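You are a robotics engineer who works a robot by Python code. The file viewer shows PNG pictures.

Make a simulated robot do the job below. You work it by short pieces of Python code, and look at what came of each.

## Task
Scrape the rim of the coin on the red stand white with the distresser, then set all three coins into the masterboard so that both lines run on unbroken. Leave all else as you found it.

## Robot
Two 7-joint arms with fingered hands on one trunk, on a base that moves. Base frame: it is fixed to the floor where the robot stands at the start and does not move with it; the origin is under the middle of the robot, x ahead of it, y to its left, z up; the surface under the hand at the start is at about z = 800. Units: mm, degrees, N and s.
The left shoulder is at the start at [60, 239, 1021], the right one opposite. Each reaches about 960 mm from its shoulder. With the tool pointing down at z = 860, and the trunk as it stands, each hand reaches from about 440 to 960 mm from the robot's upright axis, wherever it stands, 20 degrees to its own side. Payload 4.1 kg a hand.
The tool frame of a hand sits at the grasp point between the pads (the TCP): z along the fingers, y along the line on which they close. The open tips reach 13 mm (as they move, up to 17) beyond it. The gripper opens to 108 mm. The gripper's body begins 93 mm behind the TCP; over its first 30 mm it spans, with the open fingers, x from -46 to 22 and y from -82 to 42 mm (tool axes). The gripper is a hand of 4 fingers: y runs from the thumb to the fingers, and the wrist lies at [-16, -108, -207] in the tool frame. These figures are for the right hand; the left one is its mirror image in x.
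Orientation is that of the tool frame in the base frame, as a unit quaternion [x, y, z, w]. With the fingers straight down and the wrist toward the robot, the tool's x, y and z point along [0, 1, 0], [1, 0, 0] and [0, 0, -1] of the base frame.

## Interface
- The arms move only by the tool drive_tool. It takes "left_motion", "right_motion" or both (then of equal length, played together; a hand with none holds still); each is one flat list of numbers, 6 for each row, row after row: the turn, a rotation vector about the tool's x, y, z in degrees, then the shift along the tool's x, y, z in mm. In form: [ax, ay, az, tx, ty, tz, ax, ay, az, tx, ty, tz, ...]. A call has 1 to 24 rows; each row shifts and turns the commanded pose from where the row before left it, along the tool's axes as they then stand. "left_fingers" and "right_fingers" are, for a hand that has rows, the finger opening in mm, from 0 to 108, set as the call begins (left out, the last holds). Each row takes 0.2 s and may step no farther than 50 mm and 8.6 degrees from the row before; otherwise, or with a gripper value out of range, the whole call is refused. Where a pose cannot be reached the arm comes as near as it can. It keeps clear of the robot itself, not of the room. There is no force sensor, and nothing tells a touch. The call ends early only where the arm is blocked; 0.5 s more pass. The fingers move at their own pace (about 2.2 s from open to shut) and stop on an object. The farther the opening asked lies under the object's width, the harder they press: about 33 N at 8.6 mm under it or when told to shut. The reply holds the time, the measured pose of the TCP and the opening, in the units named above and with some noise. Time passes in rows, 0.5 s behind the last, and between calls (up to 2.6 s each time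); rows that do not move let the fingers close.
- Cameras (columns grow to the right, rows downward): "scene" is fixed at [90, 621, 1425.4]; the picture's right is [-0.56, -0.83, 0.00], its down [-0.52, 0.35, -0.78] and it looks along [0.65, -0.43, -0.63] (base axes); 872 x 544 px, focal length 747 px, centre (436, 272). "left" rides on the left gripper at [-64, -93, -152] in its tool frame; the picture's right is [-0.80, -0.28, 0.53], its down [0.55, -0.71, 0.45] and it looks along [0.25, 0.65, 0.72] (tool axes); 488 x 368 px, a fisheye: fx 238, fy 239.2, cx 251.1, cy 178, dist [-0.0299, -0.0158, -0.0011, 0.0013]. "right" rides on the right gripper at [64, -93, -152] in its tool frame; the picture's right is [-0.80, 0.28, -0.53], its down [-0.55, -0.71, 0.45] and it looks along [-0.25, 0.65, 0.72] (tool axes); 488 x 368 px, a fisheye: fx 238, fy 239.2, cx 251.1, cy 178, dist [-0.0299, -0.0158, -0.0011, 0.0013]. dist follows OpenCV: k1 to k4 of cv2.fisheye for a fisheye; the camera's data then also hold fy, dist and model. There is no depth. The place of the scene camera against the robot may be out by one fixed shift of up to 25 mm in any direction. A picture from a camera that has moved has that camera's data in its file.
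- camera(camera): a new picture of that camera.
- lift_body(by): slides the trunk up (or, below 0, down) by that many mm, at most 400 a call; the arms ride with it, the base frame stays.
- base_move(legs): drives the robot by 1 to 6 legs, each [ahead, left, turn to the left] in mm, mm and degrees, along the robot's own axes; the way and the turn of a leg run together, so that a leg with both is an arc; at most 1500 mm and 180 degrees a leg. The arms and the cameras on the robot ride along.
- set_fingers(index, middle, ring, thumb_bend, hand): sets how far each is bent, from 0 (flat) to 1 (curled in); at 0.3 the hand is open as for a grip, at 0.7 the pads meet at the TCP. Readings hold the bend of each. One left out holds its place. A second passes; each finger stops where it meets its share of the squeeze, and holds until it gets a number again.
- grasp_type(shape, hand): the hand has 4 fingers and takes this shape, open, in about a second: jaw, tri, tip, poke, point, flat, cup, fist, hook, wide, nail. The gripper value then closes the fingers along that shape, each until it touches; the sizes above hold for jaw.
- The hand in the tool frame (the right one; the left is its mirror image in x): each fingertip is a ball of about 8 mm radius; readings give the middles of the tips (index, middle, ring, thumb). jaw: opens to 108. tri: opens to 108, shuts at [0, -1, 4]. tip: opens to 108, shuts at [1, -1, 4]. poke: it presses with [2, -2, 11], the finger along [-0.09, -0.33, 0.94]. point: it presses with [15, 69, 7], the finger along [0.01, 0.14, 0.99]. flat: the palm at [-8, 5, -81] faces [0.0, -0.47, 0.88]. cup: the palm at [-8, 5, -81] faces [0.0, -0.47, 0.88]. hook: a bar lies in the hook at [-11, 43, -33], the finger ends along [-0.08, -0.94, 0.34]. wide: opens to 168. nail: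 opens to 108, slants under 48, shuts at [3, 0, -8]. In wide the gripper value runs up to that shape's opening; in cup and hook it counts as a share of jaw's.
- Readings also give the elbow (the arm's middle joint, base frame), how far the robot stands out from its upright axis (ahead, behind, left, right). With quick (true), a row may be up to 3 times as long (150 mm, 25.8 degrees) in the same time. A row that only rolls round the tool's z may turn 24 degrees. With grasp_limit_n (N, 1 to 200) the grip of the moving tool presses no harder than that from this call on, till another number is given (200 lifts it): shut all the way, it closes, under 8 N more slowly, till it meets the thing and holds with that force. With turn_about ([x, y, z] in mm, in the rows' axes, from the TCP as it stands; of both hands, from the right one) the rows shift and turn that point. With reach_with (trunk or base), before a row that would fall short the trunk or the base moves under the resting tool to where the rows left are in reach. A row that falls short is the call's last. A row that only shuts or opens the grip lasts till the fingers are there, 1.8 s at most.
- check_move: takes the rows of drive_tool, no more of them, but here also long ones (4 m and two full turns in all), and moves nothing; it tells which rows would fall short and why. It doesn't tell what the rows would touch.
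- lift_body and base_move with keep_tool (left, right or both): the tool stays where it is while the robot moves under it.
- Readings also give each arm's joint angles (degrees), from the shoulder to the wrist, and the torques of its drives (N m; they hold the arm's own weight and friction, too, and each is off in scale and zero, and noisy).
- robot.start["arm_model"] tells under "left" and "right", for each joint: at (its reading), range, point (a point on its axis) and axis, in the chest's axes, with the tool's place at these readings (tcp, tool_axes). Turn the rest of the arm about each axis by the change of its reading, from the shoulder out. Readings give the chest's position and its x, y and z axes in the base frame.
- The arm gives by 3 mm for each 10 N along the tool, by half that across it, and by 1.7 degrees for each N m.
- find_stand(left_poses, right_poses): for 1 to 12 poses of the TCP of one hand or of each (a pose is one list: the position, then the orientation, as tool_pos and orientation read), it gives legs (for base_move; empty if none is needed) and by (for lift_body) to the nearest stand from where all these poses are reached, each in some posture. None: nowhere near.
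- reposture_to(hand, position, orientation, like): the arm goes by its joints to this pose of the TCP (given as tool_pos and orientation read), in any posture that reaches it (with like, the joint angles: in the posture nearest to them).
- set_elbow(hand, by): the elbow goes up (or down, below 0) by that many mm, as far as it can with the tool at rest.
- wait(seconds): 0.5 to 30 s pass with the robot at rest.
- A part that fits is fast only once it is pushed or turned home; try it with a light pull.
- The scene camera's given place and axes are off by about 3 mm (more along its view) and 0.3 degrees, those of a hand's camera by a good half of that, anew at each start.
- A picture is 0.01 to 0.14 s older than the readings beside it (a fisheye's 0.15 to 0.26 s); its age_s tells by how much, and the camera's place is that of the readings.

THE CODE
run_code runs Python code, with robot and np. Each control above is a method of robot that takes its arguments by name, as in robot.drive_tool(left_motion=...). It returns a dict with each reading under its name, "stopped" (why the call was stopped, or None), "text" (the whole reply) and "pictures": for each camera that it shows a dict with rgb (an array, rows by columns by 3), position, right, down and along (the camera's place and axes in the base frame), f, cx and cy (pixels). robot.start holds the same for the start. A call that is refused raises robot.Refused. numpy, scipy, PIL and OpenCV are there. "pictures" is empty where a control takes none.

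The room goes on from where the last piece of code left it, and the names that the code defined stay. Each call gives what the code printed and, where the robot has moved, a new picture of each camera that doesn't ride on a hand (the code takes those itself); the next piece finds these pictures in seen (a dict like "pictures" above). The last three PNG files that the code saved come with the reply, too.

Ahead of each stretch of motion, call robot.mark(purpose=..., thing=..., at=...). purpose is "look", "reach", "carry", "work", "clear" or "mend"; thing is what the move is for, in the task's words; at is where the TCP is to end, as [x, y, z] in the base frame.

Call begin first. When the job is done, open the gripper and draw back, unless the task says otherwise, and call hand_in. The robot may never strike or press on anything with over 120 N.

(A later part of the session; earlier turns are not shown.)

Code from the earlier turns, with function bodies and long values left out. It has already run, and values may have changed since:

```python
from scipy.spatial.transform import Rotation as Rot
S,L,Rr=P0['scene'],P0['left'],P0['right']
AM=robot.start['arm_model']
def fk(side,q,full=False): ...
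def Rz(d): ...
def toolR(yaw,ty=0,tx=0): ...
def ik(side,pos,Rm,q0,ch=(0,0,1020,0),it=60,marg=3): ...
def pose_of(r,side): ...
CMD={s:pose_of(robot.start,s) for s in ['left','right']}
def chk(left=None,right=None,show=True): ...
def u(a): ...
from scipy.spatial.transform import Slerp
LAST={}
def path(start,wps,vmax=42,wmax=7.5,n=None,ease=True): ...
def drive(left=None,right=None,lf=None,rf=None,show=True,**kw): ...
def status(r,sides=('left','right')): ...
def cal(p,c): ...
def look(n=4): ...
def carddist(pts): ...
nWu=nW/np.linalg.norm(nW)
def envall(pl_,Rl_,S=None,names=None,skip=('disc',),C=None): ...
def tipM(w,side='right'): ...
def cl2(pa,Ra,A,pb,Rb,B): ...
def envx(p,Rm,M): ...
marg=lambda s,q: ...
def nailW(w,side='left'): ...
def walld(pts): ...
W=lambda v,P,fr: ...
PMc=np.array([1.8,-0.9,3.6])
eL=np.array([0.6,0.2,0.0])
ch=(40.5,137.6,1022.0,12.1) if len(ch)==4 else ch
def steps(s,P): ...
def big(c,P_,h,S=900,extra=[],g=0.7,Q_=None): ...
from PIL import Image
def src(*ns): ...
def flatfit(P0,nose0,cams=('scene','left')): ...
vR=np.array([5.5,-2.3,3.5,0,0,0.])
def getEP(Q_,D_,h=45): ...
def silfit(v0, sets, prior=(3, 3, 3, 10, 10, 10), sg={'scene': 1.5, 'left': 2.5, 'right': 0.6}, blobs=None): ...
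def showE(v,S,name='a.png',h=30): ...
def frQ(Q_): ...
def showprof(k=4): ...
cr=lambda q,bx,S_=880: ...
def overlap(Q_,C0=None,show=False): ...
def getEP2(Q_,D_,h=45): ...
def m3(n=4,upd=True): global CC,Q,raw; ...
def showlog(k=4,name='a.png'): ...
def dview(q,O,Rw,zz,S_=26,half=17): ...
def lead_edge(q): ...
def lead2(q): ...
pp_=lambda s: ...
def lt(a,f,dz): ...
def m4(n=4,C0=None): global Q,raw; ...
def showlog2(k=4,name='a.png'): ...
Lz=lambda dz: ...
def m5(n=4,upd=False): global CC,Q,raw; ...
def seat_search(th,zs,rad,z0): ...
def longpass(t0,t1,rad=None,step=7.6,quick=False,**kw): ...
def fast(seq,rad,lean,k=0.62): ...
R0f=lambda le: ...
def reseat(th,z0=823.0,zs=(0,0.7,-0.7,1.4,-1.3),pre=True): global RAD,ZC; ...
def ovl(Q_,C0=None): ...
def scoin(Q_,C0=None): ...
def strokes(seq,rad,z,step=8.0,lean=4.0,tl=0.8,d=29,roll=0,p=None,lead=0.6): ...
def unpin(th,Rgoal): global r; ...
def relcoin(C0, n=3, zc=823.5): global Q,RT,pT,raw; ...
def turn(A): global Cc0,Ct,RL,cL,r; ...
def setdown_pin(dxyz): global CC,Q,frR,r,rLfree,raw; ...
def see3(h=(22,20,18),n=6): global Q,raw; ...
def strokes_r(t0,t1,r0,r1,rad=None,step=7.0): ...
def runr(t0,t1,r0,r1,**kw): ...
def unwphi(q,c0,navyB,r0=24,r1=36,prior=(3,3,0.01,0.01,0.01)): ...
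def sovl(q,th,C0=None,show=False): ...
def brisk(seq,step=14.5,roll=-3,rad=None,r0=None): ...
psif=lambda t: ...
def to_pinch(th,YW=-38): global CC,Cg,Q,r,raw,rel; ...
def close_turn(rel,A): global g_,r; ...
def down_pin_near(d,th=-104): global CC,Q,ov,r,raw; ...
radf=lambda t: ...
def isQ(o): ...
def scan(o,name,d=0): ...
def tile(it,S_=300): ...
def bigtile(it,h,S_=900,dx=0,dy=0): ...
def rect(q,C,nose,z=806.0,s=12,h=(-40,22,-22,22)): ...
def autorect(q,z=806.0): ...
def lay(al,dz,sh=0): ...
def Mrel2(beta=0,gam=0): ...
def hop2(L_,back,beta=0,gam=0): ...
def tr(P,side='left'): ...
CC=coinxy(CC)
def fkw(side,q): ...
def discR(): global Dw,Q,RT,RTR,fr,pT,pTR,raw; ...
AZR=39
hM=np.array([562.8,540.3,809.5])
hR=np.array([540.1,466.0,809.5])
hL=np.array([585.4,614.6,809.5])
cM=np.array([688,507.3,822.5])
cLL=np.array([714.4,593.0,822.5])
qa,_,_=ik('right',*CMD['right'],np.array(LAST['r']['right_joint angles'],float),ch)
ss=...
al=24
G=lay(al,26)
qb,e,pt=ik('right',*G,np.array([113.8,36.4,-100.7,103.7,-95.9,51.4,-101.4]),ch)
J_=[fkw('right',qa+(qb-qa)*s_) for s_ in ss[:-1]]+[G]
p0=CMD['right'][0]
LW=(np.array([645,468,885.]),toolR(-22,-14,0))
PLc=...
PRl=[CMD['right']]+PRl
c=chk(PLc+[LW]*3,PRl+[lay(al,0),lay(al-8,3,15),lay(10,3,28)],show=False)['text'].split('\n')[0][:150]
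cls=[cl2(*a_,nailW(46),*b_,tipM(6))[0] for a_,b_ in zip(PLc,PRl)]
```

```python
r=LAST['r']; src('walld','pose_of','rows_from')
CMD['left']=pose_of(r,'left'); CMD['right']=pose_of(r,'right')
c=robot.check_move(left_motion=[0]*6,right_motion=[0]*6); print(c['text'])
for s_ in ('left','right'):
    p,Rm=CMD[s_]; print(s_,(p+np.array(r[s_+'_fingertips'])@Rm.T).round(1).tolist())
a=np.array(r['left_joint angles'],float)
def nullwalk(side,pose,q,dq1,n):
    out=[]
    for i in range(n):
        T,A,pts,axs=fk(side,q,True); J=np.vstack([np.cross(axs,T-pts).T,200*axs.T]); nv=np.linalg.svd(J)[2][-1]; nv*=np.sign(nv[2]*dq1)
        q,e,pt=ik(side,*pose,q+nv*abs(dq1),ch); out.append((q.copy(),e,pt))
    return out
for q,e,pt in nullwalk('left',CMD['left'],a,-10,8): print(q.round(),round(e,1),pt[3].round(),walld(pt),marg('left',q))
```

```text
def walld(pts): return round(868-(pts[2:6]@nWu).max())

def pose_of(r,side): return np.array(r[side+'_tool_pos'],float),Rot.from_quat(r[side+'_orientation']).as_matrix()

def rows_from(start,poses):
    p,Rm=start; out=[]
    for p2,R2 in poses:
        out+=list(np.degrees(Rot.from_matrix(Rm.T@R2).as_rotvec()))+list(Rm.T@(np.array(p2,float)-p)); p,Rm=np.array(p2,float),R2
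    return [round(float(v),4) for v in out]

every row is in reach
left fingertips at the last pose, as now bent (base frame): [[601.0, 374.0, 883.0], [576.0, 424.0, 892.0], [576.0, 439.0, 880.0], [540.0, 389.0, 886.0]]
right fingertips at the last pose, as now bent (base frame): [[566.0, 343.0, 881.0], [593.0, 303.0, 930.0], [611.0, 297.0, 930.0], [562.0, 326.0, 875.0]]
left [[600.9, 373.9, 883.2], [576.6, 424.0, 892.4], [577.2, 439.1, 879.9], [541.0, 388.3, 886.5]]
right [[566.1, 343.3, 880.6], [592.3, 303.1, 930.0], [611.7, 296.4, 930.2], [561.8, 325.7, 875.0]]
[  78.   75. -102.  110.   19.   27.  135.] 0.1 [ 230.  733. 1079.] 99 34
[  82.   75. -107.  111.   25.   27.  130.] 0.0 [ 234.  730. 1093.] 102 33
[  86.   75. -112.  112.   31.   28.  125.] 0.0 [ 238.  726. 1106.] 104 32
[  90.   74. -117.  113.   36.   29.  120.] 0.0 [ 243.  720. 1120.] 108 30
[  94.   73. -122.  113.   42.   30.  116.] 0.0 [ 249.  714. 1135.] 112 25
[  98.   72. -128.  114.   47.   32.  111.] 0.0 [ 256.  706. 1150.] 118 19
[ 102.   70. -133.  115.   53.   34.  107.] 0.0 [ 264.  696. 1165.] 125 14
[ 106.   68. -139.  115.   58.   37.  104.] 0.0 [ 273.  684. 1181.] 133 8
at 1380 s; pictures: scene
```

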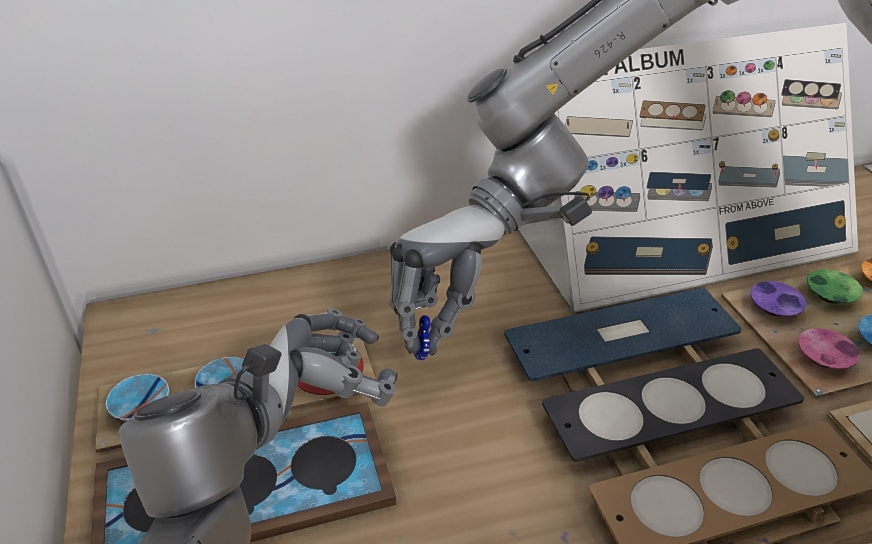

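```python
def simL(P,q):
    o=[]
    for x in P:
        q,e,pt=ik('left',*x,q,ch); o.append((round(e),walld(pt)))
    return o,q
print('old',simL(PLc,a)[0])
a2=nullwalk('left',CMD['left'],a,-10,6)[-1][0]
l0=CMD['left']
for LW in ((np.array([645,468,885.]),toolR(-22,-14,0)),(np.array([660,455,885.]),toolR(-22,-10,0))):
    sl=Slerp([0,1],Rot.from_matrix([l0[1],LW[1]]))
    for mid,f in (([600,385,900.],0.45),([610,400,900.],0.5),([620,390,895.],0.5)):
        P=path(l0,[(np.array(mid),sl(f).as_matrix()),LW],n=13)
        print(mid,f,[w for e,w in simL(P,a)[0]],[w for e,w in simL(P,a2)[0]],min(cl2(*x,nailW(46),*CMD['right'],tipM(6))[0] for x in P),tr(P))
```

```text
old [(0, 96), (0, 91), (0, 85), (0, 81), (0, 81), (0, 81), (0, 83), (0, 85), (0, 89), (0, 94), (0, 101), (0, 107), (0, 110)]
[600, 385, 900.0] 0.45 [98, 98, 99, 101, 103, 107, 110, 112, 114, 115, 115, 115, 114] [120, 123, 127, 131, 136, 141, 146, 151, 148, 145, 141, 138, 136] 20.6 OK
[610, 400, 900.0] 0.5 [97, 97, 98, 99, 100, 102, 105, 107, 109, 111, 112, 113, 114] [120, 122, 125, 129, 133, 137, 142, 145, 143, 141, 139, 137, 136] 24.1 OK
[620, 390, 895.0] 0.5 [98, 98, 98, 100, 102, 106, 109, 112, 114, 115, 115, 115, 114] [120, 123, 126, 130, 135, 140, 146, 150, 150, 146, 141, 138, 136] 23.9 OK
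[600, 385, 900.0] 0.45 [98, 98, 99, 102, 105, 109, 113, 118, 121, 125, 128, 130, 131] [120, 123, 127, 132, 138, 144, 151, 155, 154, 153, 151, 150, 150] 20.5 OK
[610, 400, 900.0] 0.5 [97, 97, 98, 99, 101, 104, 108, 112, 116, 120, 125, 128, 130] [120, 122, 126, 130, 134, 140, 145, 148, 149, 149, 149, 150, 150] 24.4 OK
[620, 390, 895.0] 0.5 [98, 98, 99, 101, 104, 108, 112, 117, 121, 124, 128, 130, 131] [120, 123, 127, 132, 137, 143, 150, 156, 155, 154, 152, 151, 150] 23.4 OK
at 1380 s; pictures: scene
```

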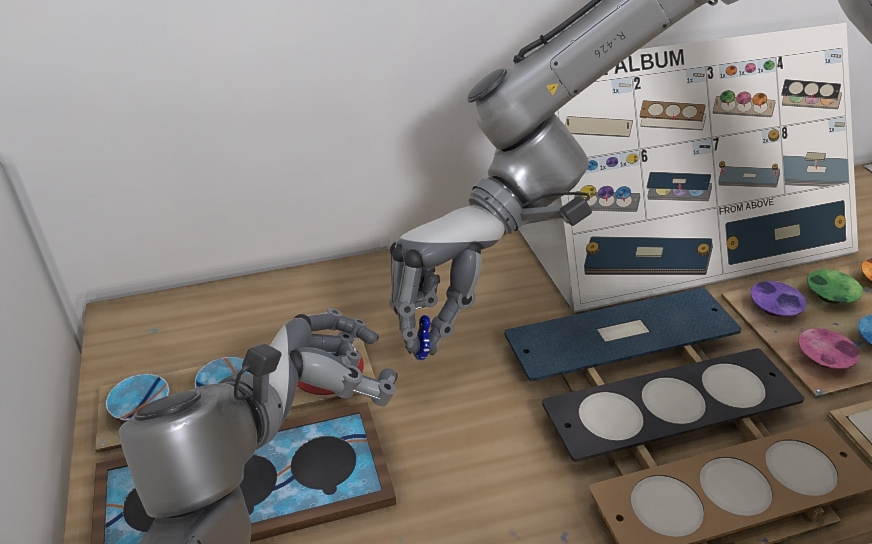

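```python
robot.mark(purpose='mend',thing='left elbow, away from the wall',at=CMD['left'][0].round().tolist())
r=robot.set_elbow(hand='left',by=80); LAST['r']=r; status(r,['left']); a=np.array(r['left_joint angles'],float); print(r['left_elbow'],868-np.array(r['left_elbow'])@nWu)
LW=(np.array([658,460,885.]),toolR(-22,-10,0)); sl=Slerp([0,1],Rot.from_matrix([l0[1],LW[1]]))
PLc=path(l0,[(np.array([610,400,900.]),sl(0.5).as_matrix()),LW],n=13)+[LW]*3
qa,_,_=ik('right',*CMD['right'],np.array(r['right_joint angles'],float),ch); J_=[fkw('right',qa+(qb-qa)*s_) for s_ in ss[:-1]]+[G]; p0=CMD['right'][0]
PRl=[CMD['right']]*4+[(0.25*p+0.75*(p0+(G[0]-p0)*s_),Rm) for (p,Rm),s_ in zip(J_,ss)]
ws=[w for e,w in simL(PLc,a)[0]]; cls=[cl2(*a_,nailW(46),*b_,tipM(6))[0] for a_,b_ in zip(PLc,PRl)]
c=chk(PLc+[LW]*3,PRl+[lay(al,0),lay(al-8,3,15),lay(10,3,28)],show=False)['text'].split('\n')[0][:150]; print(c,ws,cls,steps('right',PRl),steps('left',PLc),cl2(*LW,nailW(46),*lay(al,0,10),tipM(72)))
if 'every' in c and min(cls)>15 and min(ws)>108 and max(steps('right',PRl)[0],steps('left',PLc)[0])<8.6:
    robot.mark(purpose='carry',thing='distresser, back to its place the right way up',at=lay(al,0)[0].round().tolist())
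    r=drive(PLc,PRl); a=np.array(r['right_joint angles'],float); print(carddist(ik('right',*pose_of(r,'right'),a,ch)[2]),868-np.array(r['left_elbow'])@nWu)
    raw,Q=look(6); frR=frQ(Q); D_=W(vR,np.zeros((1,3)),frR)[0]; S12=(frR,dict(Q),getEP(Q,D_)); v=silfit(vR,[S12],prior=(2,2,2,6,6,8)); showE(v,S12); print(frR[0],W(v,np.array([[0,0,0.],[15,0,0],[-24.7,0,0]]),frR))
```

```text
t 1381.3 stopped None chest [39.3, 136.6, 1017.6]
left [569.5 373.7 881.7] err [0.  0.1 0. ] rot [-0.2  0.2 -0.1] w 47.1 tips [[-0.3, 30.5, -7.7], [9.7, -4.5, -50.9], [27.1, -6.4, -59.8], [0.3, -31.2, -8.8]] bend [0.59, 0.93, 0.95, 0.31] 
   q [97.7, 73.3, -126.0, 115.0, 45.3, 30.4, 113.4] tau [20.11, 4.7, 10.09, -1.21, -0.15, 0.76, 0.1]
[246.5, 709.7, 1142.4] 117.11384854088158
every row is in reach [118, 121, 124, 127, 132, 137, 143, 148, 148, 148, 147, 147, 147, 147, 147, 147] [np.float64(24.4), np.float64(24.8), np.float64(24.6), np.float64(27.5), np.float64(33.0), np.float64(40.5), np.float64(45.1), np.float64(52.3), np.float64(61.6), np.float64(73.5), np.float64(87.7), np.float64(100.1), np.float64(107.6), np.float64(107.8), np.float64(105.2), np.float64(99.1)] (np.float64(7.3), np.float64(8.7)) (np.float64(5.2), np.float64(15.7)) (np.float64(91.1), 'cam', 'wrist')
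t 1385.0 stopped None chest [41.4, 137.4, 1018.8]
left [657.3 459.2 883.9] err [-0.7 -0.8 -1.1] rot [0.  0.1 0.2] w 47.1 tips [[-0.3, 30.5, -7.7], [9.7, -4.5, -50.9], [27.1, -6.4, -59.8], [0.3, -31.2, -8.8]] bend [0.59, 0.93, 0.95, 0.31] 
   q [120.8, 61.6, -142.9, 95.4, -8.1, 20.1, 138.1] tau [22.1, 1.82, 8.92, -4.84, 1.09, -0.48, 0.02]
right [541.4 319.7 846. ] err [-0.8  1.9  0.9] rot [0.  0.1 0.1] w 6.5 tips [[1.3, 8.0, 4.6], [-8.7, -2.9, -62.7], [-27.2, -3.6, -71.5], [1.0, -10.9, 2.9]] bend [0.7, 1.0, 1.0, 0.68] 
   q [111.6, 33.5, -101.2, 90.6, -75.4, 55.6, -130.6] tau [29.76, 6.4, 6.54, -2.73, 0.58, -0.65, -0.04]
181 176.46990428857407
[ 6.2 -0.5 -1.   1.1 -2.3 -0.4 -0.1 -2.8 -0.3 -2.9 -0.5 -0.1] sd [1.4 0.6 0.9 1.2 0.4 1. ] rms 0.83 [((0, 'scene'), 35), ((0, 'left'), 20), ((0, 'right'), 19)]
[541.8 319.3 845.5] [[540.4 319.2 839.4]
 [535.4 316.2 825.6]
 [548.5 324.3 862.2]]
at 1385 s; pictures: scene, a.png
```

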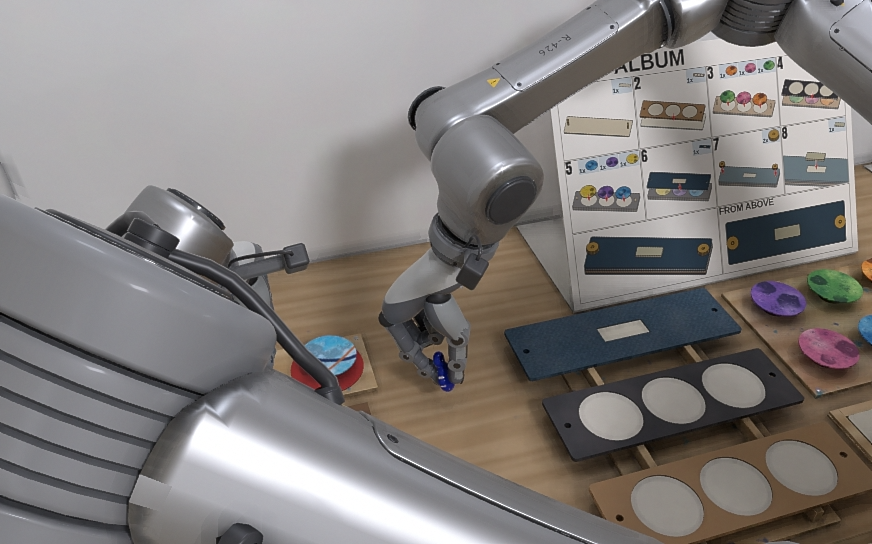

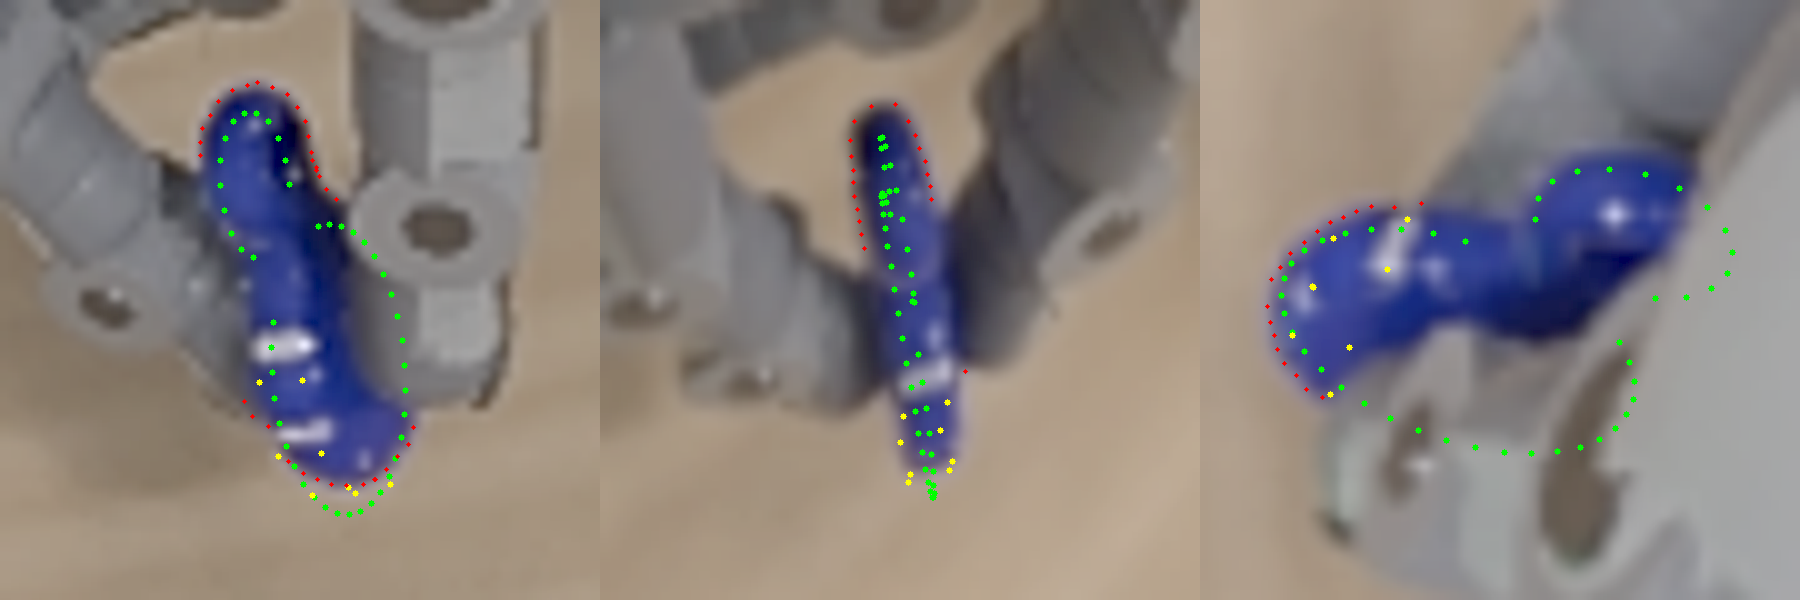

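```python
P=[lay(al,dz) for dz in (19,11,4.5,1,-0.8)]
r=drive(right=P,show=False); raw,Q=look(2); print(frQ(Q)[0],r['right_fingertips'])
N0=W(v,np.array([[0,0,0.]]),frQ(Q))[0]; a_=np.hstack([big(c,N0,h,450)[0] for c,h in (('scene',40),('left',35),('right',50))])
robot.mark(purpose='clear',thing='distresser, laid flat',at=lay(10,3,28)[0].round().tolist())
P=[lay(al_,dz,sh) for al_,dz,sh in ((23,-0.3,1),(20,0.2,5),(17,0.6,10),(14,0.9,15),(12,1.3,20),(11,1.7,24),(10,2.0,27),(10,2.2,28))]
print([envx(*x,tipM(min(72,6+10*(i+1))))[0] for i,x in enumerate(P)])
r=drive(right=P,rf=72,show=False); raw,Q=look(8); print(frQ(Q)[0],r['right_fingertips'])
b_=np.hstack([big(c,N0+12*u(AZR)-[0,0,10],h,450)[0] for c,h in (('scene',50),('left',50),('right',70))]); Image.fromarray(np.vstack([a_,b_])).save('a.png')
Image.fromarray(np.hstack([autorect(q) for q in (cal(S,'scene'),Q['scene'])])).save('b.png')
```

```text
[541.6 319.2 817.4] [[1.3, 8.0, 4.6], [-8.9, -2.5, -63.1], [-27.2, -3.6, -71.5], [1.0, -10.9, 2.9]]
[np.float64(2.8), np.float64(2.9), np.float64(3.4), np.float64(4.3), np.float64(5.1), np.float64(5.5), np.float64(5.9), np.float64(5.2)]
[560.4 332.1 822. ] [[-0.4, 43.3, 3.8], [-10.1, -4.1, -51.0], [-27.6, -7.1, -60.1], [-4.8, -44.8, 2.7]]
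[553.4 329.7] -147
[565.  323.7] -172
at 1389 s; pictures: scene, a.png, b.png
```

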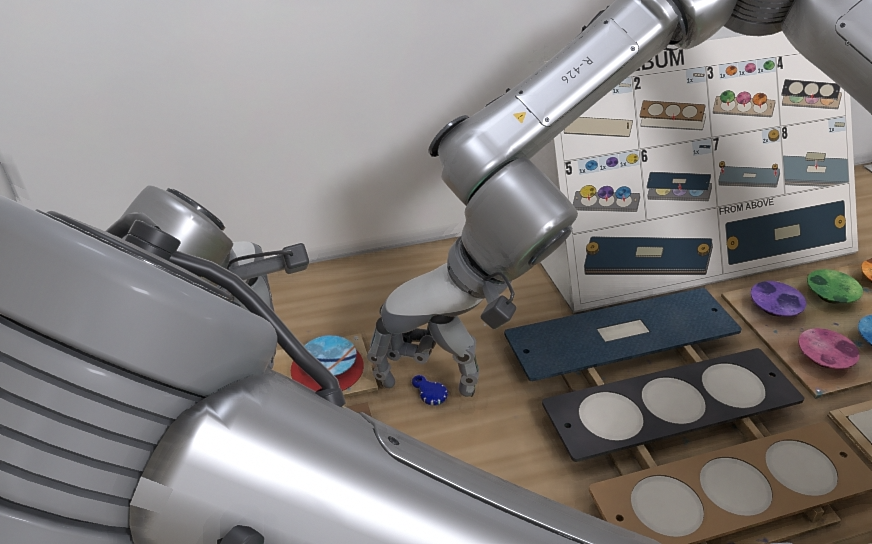

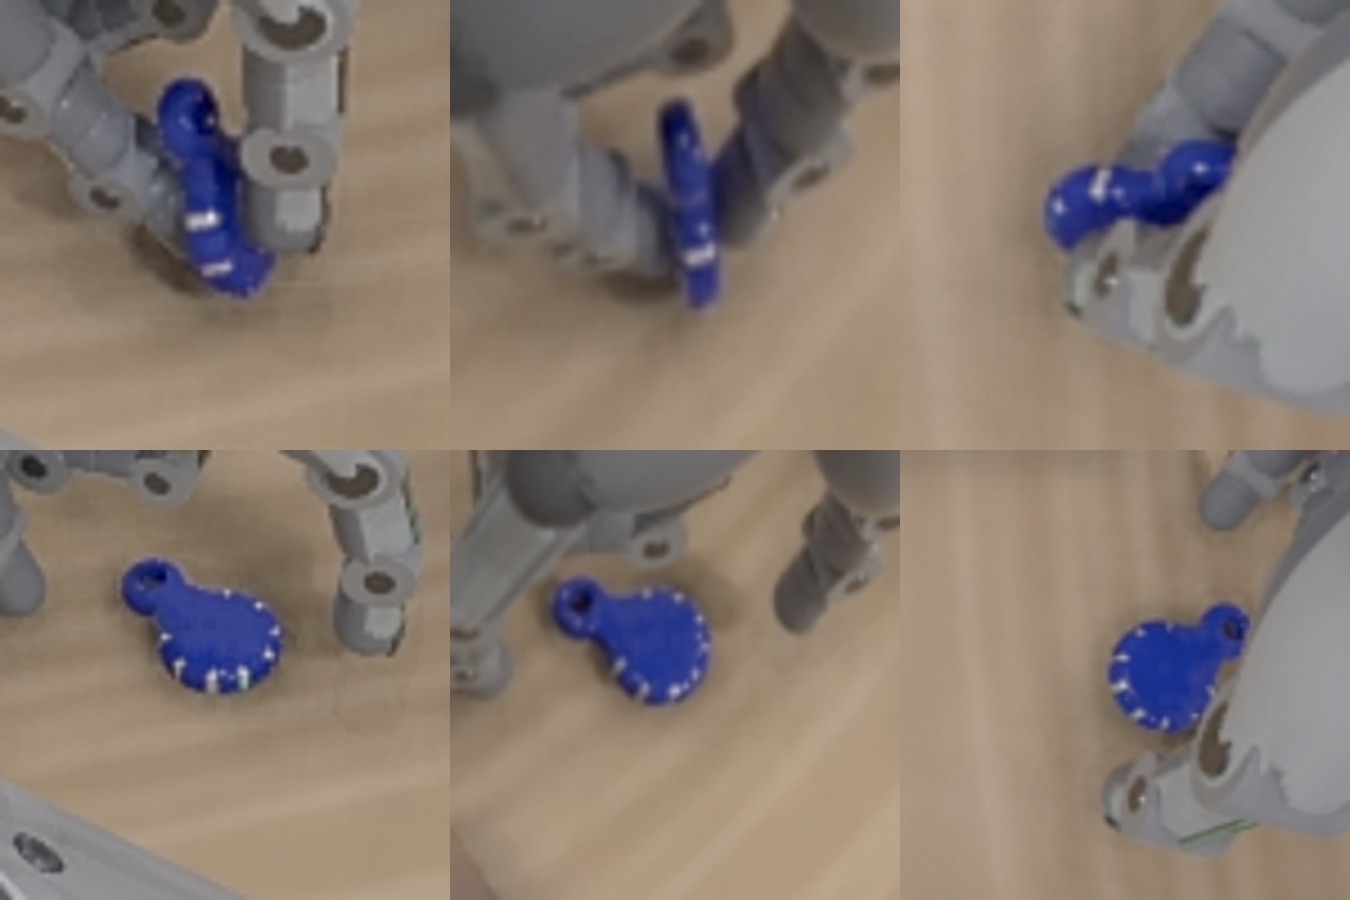

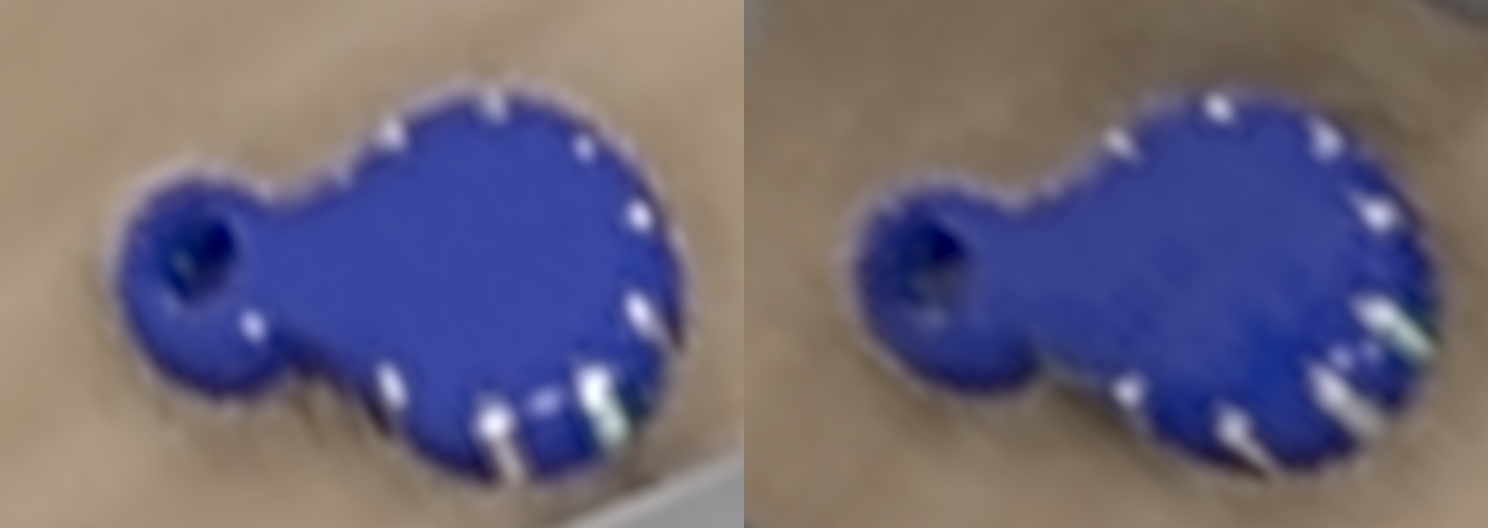

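```python
DC,nose=flatfit([558.5,322.8],188,('scene','right')); print(DC,nose); eRn=np.mean([frQ(Q)[0],np.array(r['right_tool_pos'])],0)-CMD['right'][0]; print(eRn)
Rn=toolR(35,0,14); print(Rn[:,2],Rn[:,1]); TI=np.array([1.0,20.0,3.8])
def ri(X): return np.array(X,float)-Rn@TI-eRn,Rn
ra=nose-180; RC=DC+24.7*u(ra); Zb=np.array([0,0,1.])
arc=lambda dA,z,rad=25.5:np.r_[(DC+rad*u(ra+dA)+16.0*u(ra+dA-90))[:2],z]
c0=CMD['right']; P=[(c0[0]+[0,0,7],c0[1])]+path((c0[0]+[0,0,7],c0[1]),[ri(arc(0,828)+5*u(ra-90))],n=6)+[ri(arc(0,z)+g_*u(ra-90)) for z,g_ in ((819,5),(812.5,4),(810.5,2))]+[ri(arc(dA,810.3)) for dA in (2,8,14,19,22)]+[ri(arc(17,813)),ri(arc(14,826))]
print(steps('right',P),tr(P,'right'),[envall(*x,tipM(26)[1],tipM(26)[0],skip=('table',),C=CC)[0] for x in P[5:]],envx(*P[-4],tipM(26)))
if tr(P,'right')=='OK' and Rn[2,1]<0:
    robot.mark(purpose='mend',thing='distresser, turned to lie as it was found',at=P[-3][0].round().tolist())
    r=drive(right=P,rf=26,show=False); raw,Q=look(6); print(r['right_fingertips'])
    Image.fromarray(np.hstack([big(c,DC,h,600)[0] for c,h in (('scene',50),('left',50),('right',70))])).save('a.png'); Image.fromarray(np.hstack([autorect(q) for q in (cal(S,'scene'),Q['scene'])])).save('b.png')
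```

```text
rms 0.45
[558.1 323.2 803.4] 189.70212752979643
[-0.1 -0.8 -0.3]
[-0.2 -0.1 -1. ] [ 0.8  0.6 -0.2]
(np.float64(2.2), np.float64(13.1)) OK [np.float64(20.2), np.float64(20.6), np.float64(11.6), np.float64(5.1), np.float64(3.1), np.float64(2.9), np.float64(2.9), np.float64(2.9), np.float64(2.9), np.float64(2.9), np.float64(5.6), np.float64(18.6)] (np.float64(2.9), 'table', 'index')
[[0.5, 20.5, 4.0], [-8.7, -4.2, -51.8], [-27.6, -7.1, -60.1], [-1.0, -21.1, 3.2]]
[553.4 329.7] -147
[564.3 326.1] -164
at 1392 s; pictures: scene, a.png, b.png
```

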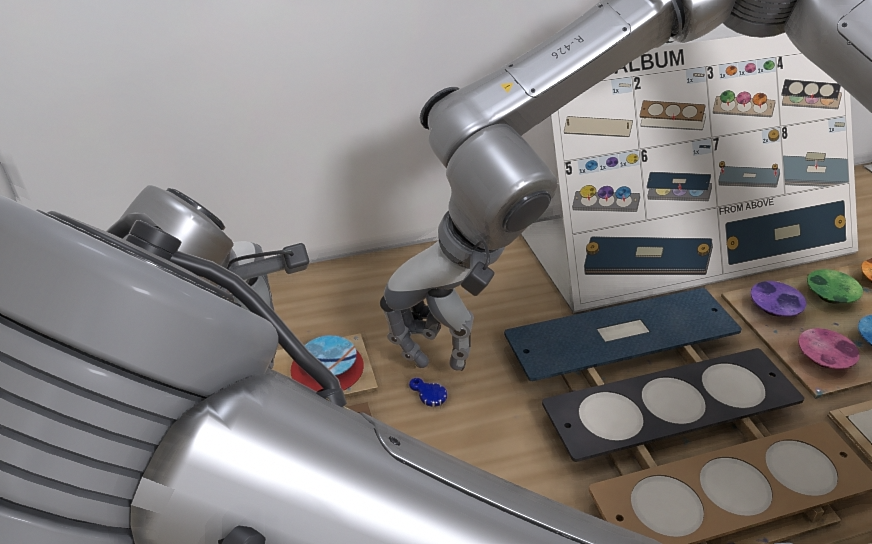

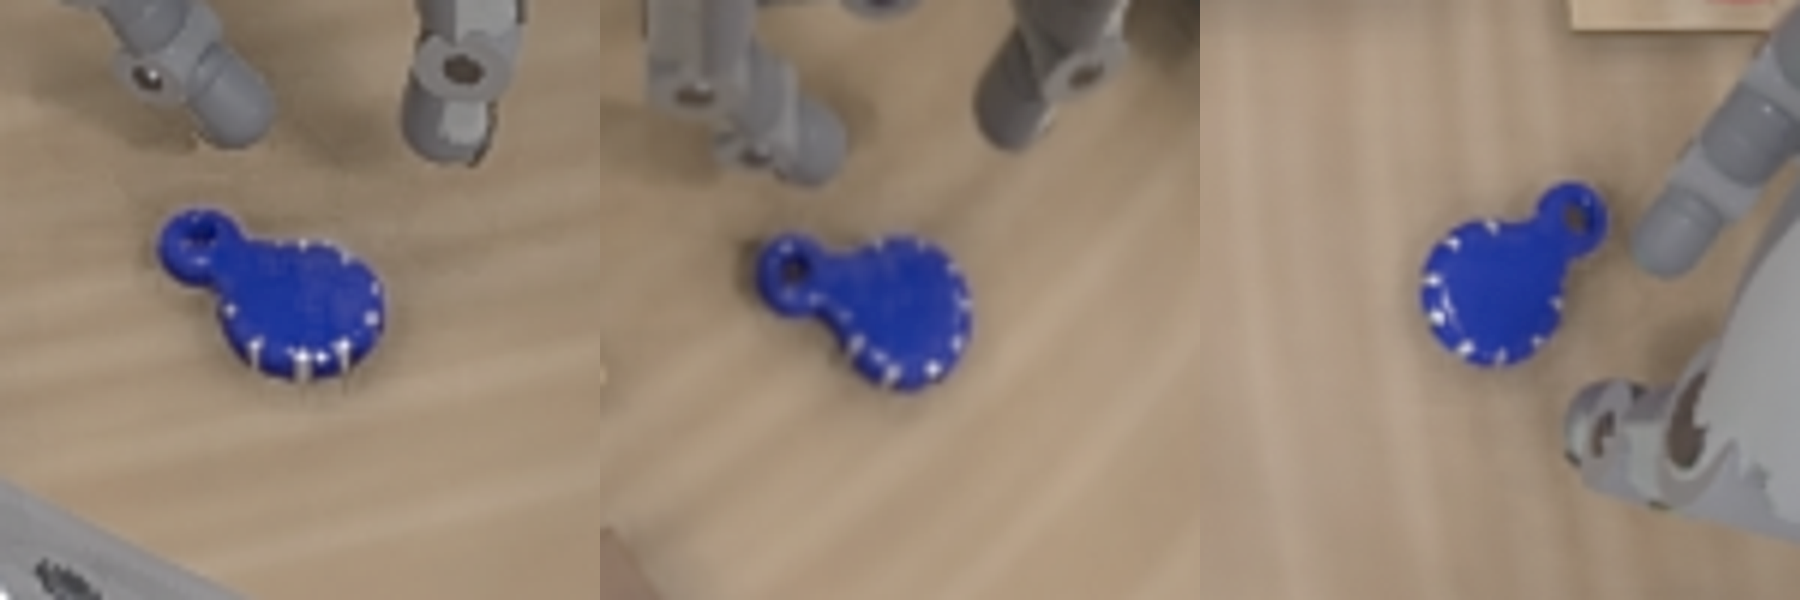

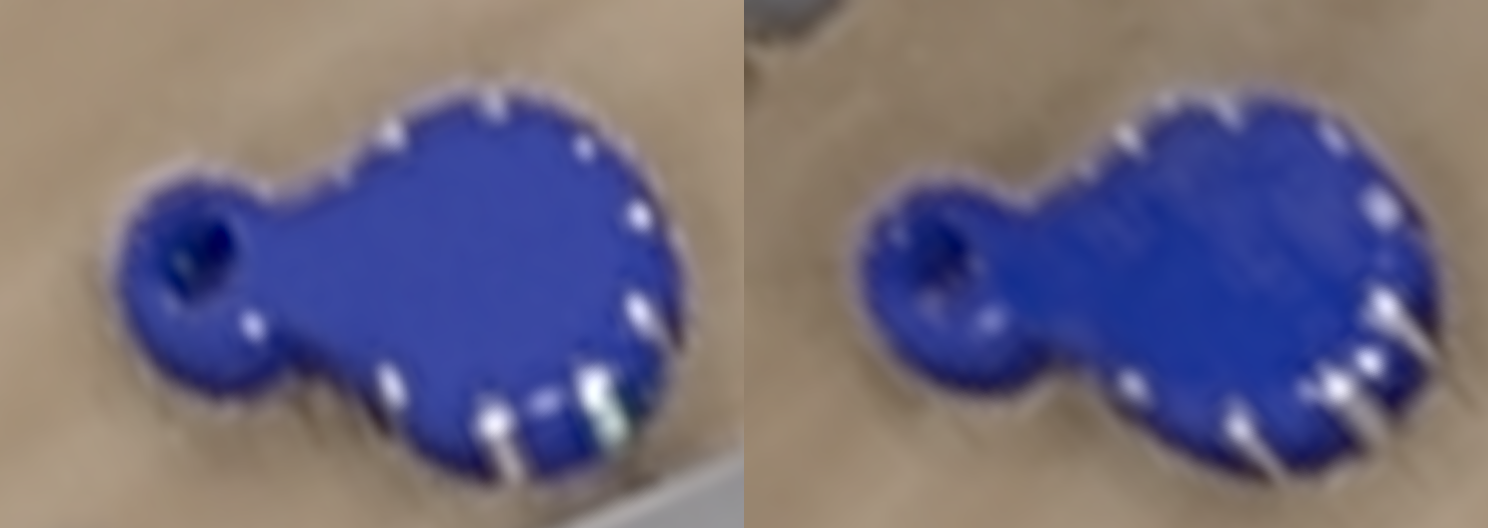

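```python
print(AM['left']['range']); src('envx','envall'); print(PMc,eL)
def lcz(yaw,C,z,ty=0): Rm=toolR(yaw,ty,-1.3); return np.array([C[0],C[1],z])-Rm@np.array([2.1,-0.3,3.3]),Rm
def simpath(P,q,ch_):
    em=0; wm=999; mm=999; q6=999; jump=0
    for x in P:
        q2,e,pt=ik('left',*x,q,ch_); jump=max(jump,np.abs(q2-q).max()); q=q2; em=max(em,e); wm=min(wm,walld(pt)); mm=min(mm,marg('left',q))
    return round(em,1),wm,mm,round(jump),q
def carry(C,y0,H,y1,ty0=0,ty1=0,n=None):
    n=n or int(abs(y1-y0)/7.5)+2; return [lcz(y0+(y1-y0)*s_,C+(H-C)*s_,835+0*s_,ty0+(ty1-ty0)*s_) for s_ in np.linspace(0,1,n)]
for nm,C,y in (('L',cLL,-20),('L',cLL,-10),('L',cLL,0),('hL',hL,-19),('hL',hL,-30),('hL',hL,-45),('L',cLL,70)):
    print(nm,y,[(ty,envall(*lcz(y,C,822.5,ty),tipM(75,'left')[1],tipM(75,'left')[0],skip=('table','plank','frame','coinM','coinL','board'),C=np.array([900,0,0.]))[:2]) for ty in (0,10,20)])
```

```text
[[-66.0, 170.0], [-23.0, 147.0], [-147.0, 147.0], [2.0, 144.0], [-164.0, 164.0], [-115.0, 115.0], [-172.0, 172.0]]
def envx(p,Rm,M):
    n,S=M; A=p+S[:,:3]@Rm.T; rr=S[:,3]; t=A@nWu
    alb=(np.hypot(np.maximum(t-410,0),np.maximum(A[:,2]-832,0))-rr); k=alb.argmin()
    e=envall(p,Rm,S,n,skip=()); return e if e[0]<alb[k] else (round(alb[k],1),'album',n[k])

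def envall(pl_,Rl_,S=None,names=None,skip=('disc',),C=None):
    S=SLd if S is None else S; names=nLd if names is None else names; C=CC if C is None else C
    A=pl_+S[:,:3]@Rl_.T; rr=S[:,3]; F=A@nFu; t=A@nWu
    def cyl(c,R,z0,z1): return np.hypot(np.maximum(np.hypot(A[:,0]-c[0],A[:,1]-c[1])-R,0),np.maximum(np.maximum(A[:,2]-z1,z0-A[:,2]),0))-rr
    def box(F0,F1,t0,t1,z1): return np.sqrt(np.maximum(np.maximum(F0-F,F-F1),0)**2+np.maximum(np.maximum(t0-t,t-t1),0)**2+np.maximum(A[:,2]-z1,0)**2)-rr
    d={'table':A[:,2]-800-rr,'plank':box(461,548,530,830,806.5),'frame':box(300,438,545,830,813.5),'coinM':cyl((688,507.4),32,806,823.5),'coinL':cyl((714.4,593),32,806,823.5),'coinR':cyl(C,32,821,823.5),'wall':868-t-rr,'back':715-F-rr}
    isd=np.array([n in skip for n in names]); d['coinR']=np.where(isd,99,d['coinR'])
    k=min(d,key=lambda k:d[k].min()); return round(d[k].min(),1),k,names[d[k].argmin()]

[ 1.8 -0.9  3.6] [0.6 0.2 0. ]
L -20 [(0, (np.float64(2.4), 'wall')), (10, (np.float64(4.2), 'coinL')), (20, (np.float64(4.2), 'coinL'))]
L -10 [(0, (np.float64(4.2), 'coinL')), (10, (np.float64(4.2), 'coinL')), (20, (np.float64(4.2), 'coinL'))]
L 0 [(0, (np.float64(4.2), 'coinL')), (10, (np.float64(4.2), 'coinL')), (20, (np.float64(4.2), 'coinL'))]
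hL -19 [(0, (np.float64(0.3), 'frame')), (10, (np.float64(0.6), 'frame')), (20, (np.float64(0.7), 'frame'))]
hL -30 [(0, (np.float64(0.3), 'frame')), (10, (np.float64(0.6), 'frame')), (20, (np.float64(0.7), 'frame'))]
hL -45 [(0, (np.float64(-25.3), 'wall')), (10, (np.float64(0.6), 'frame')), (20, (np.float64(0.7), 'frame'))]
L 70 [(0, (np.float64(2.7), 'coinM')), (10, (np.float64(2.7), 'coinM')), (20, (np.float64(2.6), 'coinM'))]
at 1392 s; pictures: none, as the robot has not moved
```

```python
rng=np.random.default_rng(0); rgL=np.array(AM['left']['range'])
def postures(x,ch_,n=14):
    out=[]
    seeds=[[120,60,-140,95,-8,20,138],[125,30,-118,121,101,-77,168],[60,60,-80,100,20,30,120],[90,50,-100,100,60,-20,100],[30,30,-40,100,100,-60,100],[70,60,-80,92,143,-45,-51],[110,40,-120,110,130,-50,30],[50,40,-60,100,140,-70,20]]
    for s_ in seeds:
        q,e,pt=ik('left',*x,np.array(s_,float),ch_,it=120)
        if e<1 and not any(np.abs(q-o).max()<20 for o in out): out.append(q)
    return out
for ch_ in (ch,(5,5,1020,0),(20,50,1020,8),(5,5,1100,0)):
    print('chest',ch_)
    for nm,P in (('L -15->138',carry(cLL,-15,hR,138)),('L -35t15->118',carry(cLL,-35,hR,118,15,15)),('L 80->-127',carry(cLL,80,hR,-127)),('M 110->-19',carry(cM,110,hL,-19)),('M 95->-34',carry(cM,95,hL,-34))):
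        o=[]
        for q0 in postures(P[0],ch_):
            em,wm,mm,jp,qe=simpath(P,q0,ch_)
            if em<3: o.append((q0.round().astype(int).tolist(),wm,mm,jp))
        print('  ',nm,o[:3])
```

```text
chest (40.5, 137.6, 1022.0, 12.1)
Traceback (most recent call last):
  File "code732", line 14, in <module>
    em,wm,mm,jp,qe=simpath(P,q0,ch_)
                   ~~~~~~~^^^^^^^^^^
  File "code731", line 6, in simpath
    q2,e,pt=ik('left',*x,q,ch_); jump=max(jump,np.abs(q2-q).max()); q=q2; em=max(em,e); wm=min(wm,walld(pt)); mm=min(mm,marg('left',q))
                                                                                                                        ~~~~^^^^^^^^^^
  File "code119", line 9, in <lambda>
    marg=lambda s,q:round(min((q-rng[s][:,0]).min(),(rng[s][:,1]-q).min()))
                                 ~~~^^^
TypeError: 'numpy.random._generator.Generator' object is not subscriptable
at 1392 s; pictures: none, as the robot has not moved
```

```python
rng={s_:np.array(AM[s_]['range']) for s_ in ('left','right')}
for ch_ in (ch,(5,5,1020,0),(20,50,1020,8),(5,5,1100,0)):
    print('chest',ch_)
    for nm,P in (('L -15->138',carry(cLL,-15,hR,138)),('L -35t15->118',carry(cLL,-35,hR,118,15,15)),('L 80->-127',carry(cLL,80,hR,-127)),('M 110->-19',carry(cM,110,hL,-19)),('M 95->-34',carry(cM,95,hL,-34))):
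        o=[]
        for q0 in postures(P[0],ch_):
            em,wm,mm,jp,qe=simpath(P,q0,ch_)
            if em<3: o.append((q0.round().astype(int).tolist(),wm,mm,jp))
        print('  ',nm,o[:3])
```

```text
chest (40.5, 137.6, 1022.0, 12.1)
   L -15->138 []
   L -35t15->118 [([111, 62, -130, 96, 103, -14, -4], 94, 8, 39), ([54, 57, -38, 95, 68, -66, -10], 94, 3, 15), ([65, 65, -58, 96, 75, -53, -5], 94, 3, 13)]
   L 80->-127 [([117, 37, -142, 86, 98, -61, 127], 115, 3, 37), ([107, 47, -121, 87, 84, -76, 127], 115, 4, 35), ([78, 48, -73, 85, 55, -105, 116], 97, 10, 12)]
   M 110->-19 [([117, 27, -137, 78, 120, -80, 146], 90, 3, 30), ([95, 39, -94, 80, 88, -109, 154], 90, 6, 17)]
   M 95->-34 [([120, 29, -139, 87, 111, -70, 141], 62, 3, 31), ([99, 43, -101, 89, 85, -99, 145], 61, 16, 21)]
chest (5, 5, 1020, 0)
   L -15->138 []
   L -35t15->118 [([93, 83, -110, 76, 129, -33, -46], 94, 3, 31), ([42, 71, -22, 78, 82, -65, -33], 94, 3, 13), ([53, 80, -48, 78, 96, -52, -33], 94, 3, 15)]
   L 80->-127 [([109, 61, -143, 78, 90, -59, 114], 116, 3, 20), ([93, 70, -112, 78, 74, -75, 112], 116, 19, 17), ([64, 66, -60, 75, 50, -96, 100], 116, 6, 12)]
   M 110->-19 [([110, 52, -140, 77, 107, -79, 138], 90, 3, 22), ([89, 62, -98, 78, 82, -102, 140], 90, 13, 19), ([77, 62, -77, 77, 70, -112, 138], 90, 3, 18)]
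   M 95->-34 [([113, 57, -141, 86, 97, -72, 133], 62, 3, 23), ([94, 66, -107, 87, 79, -91, 133], 62, 24, 19), ([70, 64, -68, 85, 60, -110, 125], 61, 5, 16)]
chest (20, 50, 1020, 8)
   L -15->138 []
   L -35t15->118 [([97, 73, -111, 82, 119, -29, -32], 94, 3, 32), ([51, 62, -31, 83, 76, -66, -25], 94, 3, 14), ([60, 70, -51, 84, 86, -54, -23], 94, 3, 14)]
   L 80->-127 [([112, 48, -142, 79, 95, -59, 118], 116, 3, 26), ([97, 57, -112, 79, 76, -78, 116], 116, 22, 17), ([72, 55, -68, 76, 51, -99, 105], 116, 11, 12)]
   M 110->-19 [([113, 38, -139, 74, 113, -79, 140], 90, 3, 27), ([94, 49, -100, 76, 86, -103, 144], 90, 12, 19)]
   M 95->-34 [([116, 41, -141, 84, 104, -70, 135], 62, 3, 28), ([99, 52, -108, 85, 83, -92, 137], 62, 23, 20), ([79, 52, -75, 84, 63, -111, 131], 62, 4, 16)]
chest (5, 5, 1100, 0)
   L -15->138 []
   L -35t15->118 [([37, 68, -25, 76, 81, -57, -35], 94, 3, 14), ([75, 81, -94, 76, 120, -29, -43], 94, 10, 33), ([47, 77, -50, 77, 94, -44, -34], 94, 3, 17)]
   L 80->-127 [([101, 58, -143, 77, 87, -54, 120], 116, 3, 40), ([92, 65, -123, 77, 76, -65, 118], 116, 3, 40), ([58, 63, -62, 73, 47, -90, 104], 116, 15, 15)]
   M 110->-19 [([102, 50, -139, 75, 105, -74, 142], 90, 3, 36), ([80, 60, -94, 76, 77, -99, 143], 90, 16, 27), ([66, 57, -68, 75, 61, -111, 138], 90, 4, 22)]
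   M 95->-34 [([105, 53, -142, 85, 94, -66, 139], 62, 3, 37), ([84, 64, -103, 85, 73, -89, 136], 62, 22, 29), ([63, 61, -67, 83, 55, -105, 128], 62, 10, 20)]
at 1392 s; pictures: none, as the robot has not moved
```

```python
c0=CMD['right']; p_=np.array([500,130,935.]); RW=(p_,toolR(22,0,-8))
Rr=[(c0[0]+[0,0,12],c0[1])]+path((c0[0]+[0,0,12],c0[1]),[((c0[0]+p_)/2+[0,20,22],Slerp([0,1],Rot.from_matrix([c0[1],RW[1]]))(0.6).as_matrix()),RW],vmax=36)
q=np.array(LAST['r']['right_joint angles'],float); cds=[]
for x in Rr: q,e,pt=ik('right',*x,q,ch); cds.append(carddist(pt))
print(tr(Rr,'right'),steps('right',Rr),min(cds),[envx(*x,tipM(60))[0] for x in Rr]); assert tr(Rr,'right')=='OK' and min(cds)>100
robot.mark(purpose='clear',thing='distresser, back at its place',at=p_.tolist())
r=drive(right=Rr,rf=100,show=False)
before={s_:pose_of(r,s_) for s_ in ('left','right')}; b0=r['robot x, y, heading']; off={s_:before[s_][0]-CMD[s_][0] for s_ in before}
robot.mark(purpose='reach',thing='coin on the red stand',at=[656,400,826])
r=robot.base_move(legs=[[-37,-81,-4]]); LAST['r']=r; print(r['stopped'],r['robot x, y, heading'],r['chest position'])
b1=r['robot x, y, heading']; dR=Rz(b1[2]-b0[2])
for s_ in ('left','right'):
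    CMD[s_]=(np.r_[b1[:2],0]+dR@(CMD[s_][0]-np.r_[b0[:2],0]),dR@CMD[s_][1])
ch=(r['chest position'][0],r['chest position'][1],r['chest position'][2]+3,b1[2]); status(r)
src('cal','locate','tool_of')
```

```text
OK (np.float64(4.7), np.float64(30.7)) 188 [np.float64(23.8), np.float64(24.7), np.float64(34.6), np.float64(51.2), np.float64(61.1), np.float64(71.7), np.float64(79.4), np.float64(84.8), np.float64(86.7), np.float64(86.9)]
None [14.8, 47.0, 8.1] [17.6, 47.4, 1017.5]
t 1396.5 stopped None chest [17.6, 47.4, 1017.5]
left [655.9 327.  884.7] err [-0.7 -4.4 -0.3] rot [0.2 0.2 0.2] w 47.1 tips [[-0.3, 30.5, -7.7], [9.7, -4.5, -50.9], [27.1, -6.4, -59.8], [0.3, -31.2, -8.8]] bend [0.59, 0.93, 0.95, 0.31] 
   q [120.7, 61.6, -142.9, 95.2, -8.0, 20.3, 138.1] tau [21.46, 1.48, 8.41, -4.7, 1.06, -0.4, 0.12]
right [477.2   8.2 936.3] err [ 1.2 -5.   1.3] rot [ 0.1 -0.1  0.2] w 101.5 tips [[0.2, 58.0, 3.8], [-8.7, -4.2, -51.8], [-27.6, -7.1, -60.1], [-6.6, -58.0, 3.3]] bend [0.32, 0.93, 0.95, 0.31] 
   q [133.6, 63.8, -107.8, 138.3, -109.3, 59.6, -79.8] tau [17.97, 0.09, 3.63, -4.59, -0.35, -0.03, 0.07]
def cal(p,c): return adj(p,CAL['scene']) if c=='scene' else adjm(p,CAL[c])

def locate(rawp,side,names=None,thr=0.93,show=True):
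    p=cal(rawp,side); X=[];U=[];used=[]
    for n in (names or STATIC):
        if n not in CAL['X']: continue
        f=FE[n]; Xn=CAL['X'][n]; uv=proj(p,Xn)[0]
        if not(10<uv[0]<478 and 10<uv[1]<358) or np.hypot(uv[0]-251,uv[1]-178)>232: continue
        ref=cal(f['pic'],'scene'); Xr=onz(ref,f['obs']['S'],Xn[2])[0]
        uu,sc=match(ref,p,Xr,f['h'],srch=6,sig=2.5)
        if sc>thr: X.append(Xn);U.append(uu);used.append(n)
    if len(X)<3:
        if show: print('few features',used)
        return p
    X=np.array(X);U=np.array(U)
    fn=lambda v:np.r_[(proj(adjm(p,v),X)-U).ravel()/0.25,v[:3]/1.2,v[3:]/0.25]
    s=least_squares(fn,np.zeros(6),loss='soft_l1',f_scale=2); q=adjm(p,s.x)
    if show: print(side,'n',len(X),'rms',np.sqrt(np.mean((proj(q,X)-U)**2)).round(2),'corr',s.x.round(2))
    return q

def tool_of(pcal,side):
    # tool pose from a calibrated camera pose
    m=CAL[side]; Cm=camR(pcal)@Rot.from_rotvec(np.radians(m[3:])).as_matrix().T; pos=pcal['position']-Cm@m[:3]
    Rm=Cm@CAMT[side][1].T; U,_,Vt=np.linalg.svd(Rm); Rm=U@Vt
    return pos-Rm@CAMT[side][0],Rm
at 1396 s; pictures: scene
```

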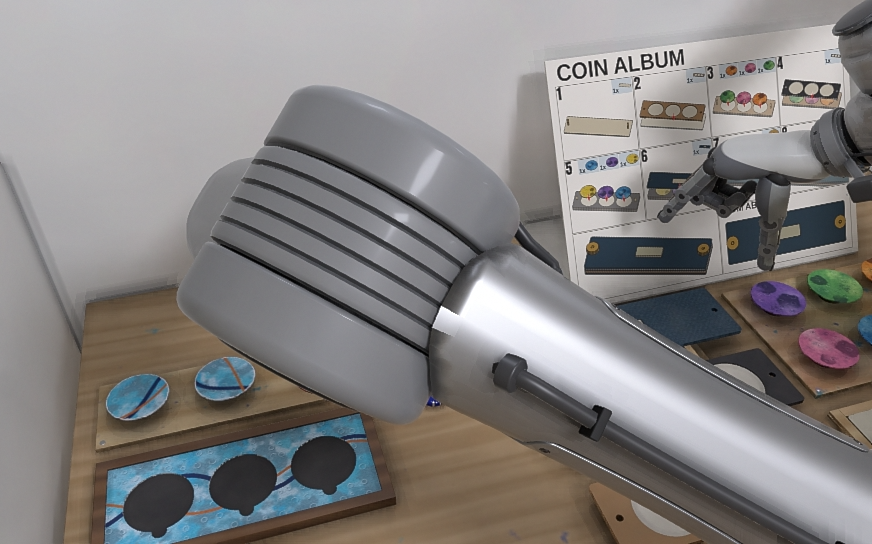

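```python
qa,_,_=ik('left',*pose_of(r,'left'),np.array(r['left_joint angles'],float),ch)
CMD['left']=(pose_of(r,'left')[0],CMD['left'][1]); CMD['right']=(pose_of(r,'right')[0],CMD['right'][1])
for Y in (20,40):
    G=lcz(Y,CC,875)
    for seed in ([90,55,-100,85,85,-60,70],[75,55,-75,85,70,-70,70]):
        qb,e,pt=ik('left',*G,np.array(seed,float),ch,it=150); tr_=[]
        for s_ in np.linspace(0,1,9):
            qq=qa+(qb-qa)*s_; x=fkw('left',qq); pt=ik('left',*x,qq,ch)[2]; tr_.append((x[0].round().astype(int).tolist(),envx(*x,nailW(46))[0],walld(pt)))
        print(Y,round(e,1),qb.round(),pt[3].round(),'\n   ',tr_)
        P=[lcz(Y,CC,z) for z in (860,840,822.5,835)]+carry(CC,Y,hM,Y-16,0,18,n=8)+[lcz(Y-16,hM,821,18)]+carry(hM,Y-16,cM,105,18,0)+[lcz(105,cM,822.5)]+carry(cM,105,hL,-24,0,18)+carry(hL,-24,cLL,80,18,0)+carry(cLL,80,hR,-127,0,18)
        print('    whole',simpath(P,qb,ch)[:4])
```

```text
20 0.1 [  99.   70. -103.  117.   59.  -62.   92.] [ 286.  584. 1164.] 
    [([656, 327, 885], np.float64(70.6), 251), ([686, 307, 903], np.float64(89.3), 252), ([711, 301, 919], np.float64(74.7), 252), ([729, 307, 929], np.float64(62.6), 253), ([737, 322, 932], np.float64(61.1), 249), ([735, 341, 926], np.float64(70.3), 243), ([721, 362, 913], np.float64(86.4), 237), ([694, 382, 896], np.float64(69.2), 231), ([657, 398, 878], np.float64(55.2), 226)]
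    whole (np.float64(0.3), 133, 16, 16)
20 0.1 [ 78.  68. -75. 116.  56. -76.  83.] [ 290.  603. 1079.] 
    [([656, 327, 885], np.float64(70.6), 251), ([693, 293, 900], np.float64(85.5), 251), ([723, 279, 917], np.float64(59.4), 252), ([743, 282, 929], np.float64(43.9), 245), ([753, 298, 932], np.float64(41.9), 236), ([749, 322, 925], np.float64(53.1), 227), ([732, 349, 912], np.float64(77.0), 219), ([701, 375, 894], np.float64(67.4), 212), ([657, 398, 878], np.float64(55.1), 206)]
    whole (np.float64(0.3), 133, 3, 13)
40 0.0 [ 102.   65. -105.  115.   63.  -74.  110.] [ 313.  557. 1175.] 
    [([656, 327, 885], np.float64(70.6), 251), ([694, 305, 906], np.float64(87.0), 255), ([724, 298, 925], np.float64(62.8), 259), ([745, 306, 937], np.float64(48.8), 263), ([755, 322, 939], np.float64(48.2), 259), ([751, 343, 931], np.float64(60.9), 255), ([733, 365, 915], np.float64(86.2), 251), ([702, 384, 896], np.float64(70.4), 247), ([658, 399, 878], np.float64(55.1), 243)]
    whole (np.float64(0.3), 133, 18, 17)
40 0.3 [ 81.  63. -77. 114.  56. -90. 102.] [ 318.  581. 1082.] 
    [([656, 327, 885], np.float64(70.6), 251), ([700, 292, 904], np.float64(78.7), 254), ([735, 278, 923], np.float64(47.8), 258), ([759, 282, 936], np.float64(30.9), 252), ([769, 300, 938], np.float64(30.3), 244), ([764, 325, 930], np.float64(45.3), 237), ([743, 352, 914], np.float64(74.8), 231), ([707, 377, 894], np.float64(69.5), 224), ([658, 399, 878], np.float64(55.2), 219)]
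    whole (np.float64(0.3), 133, 3, 13)
at 1396 s; pictures: none, as the robot has not moved
```

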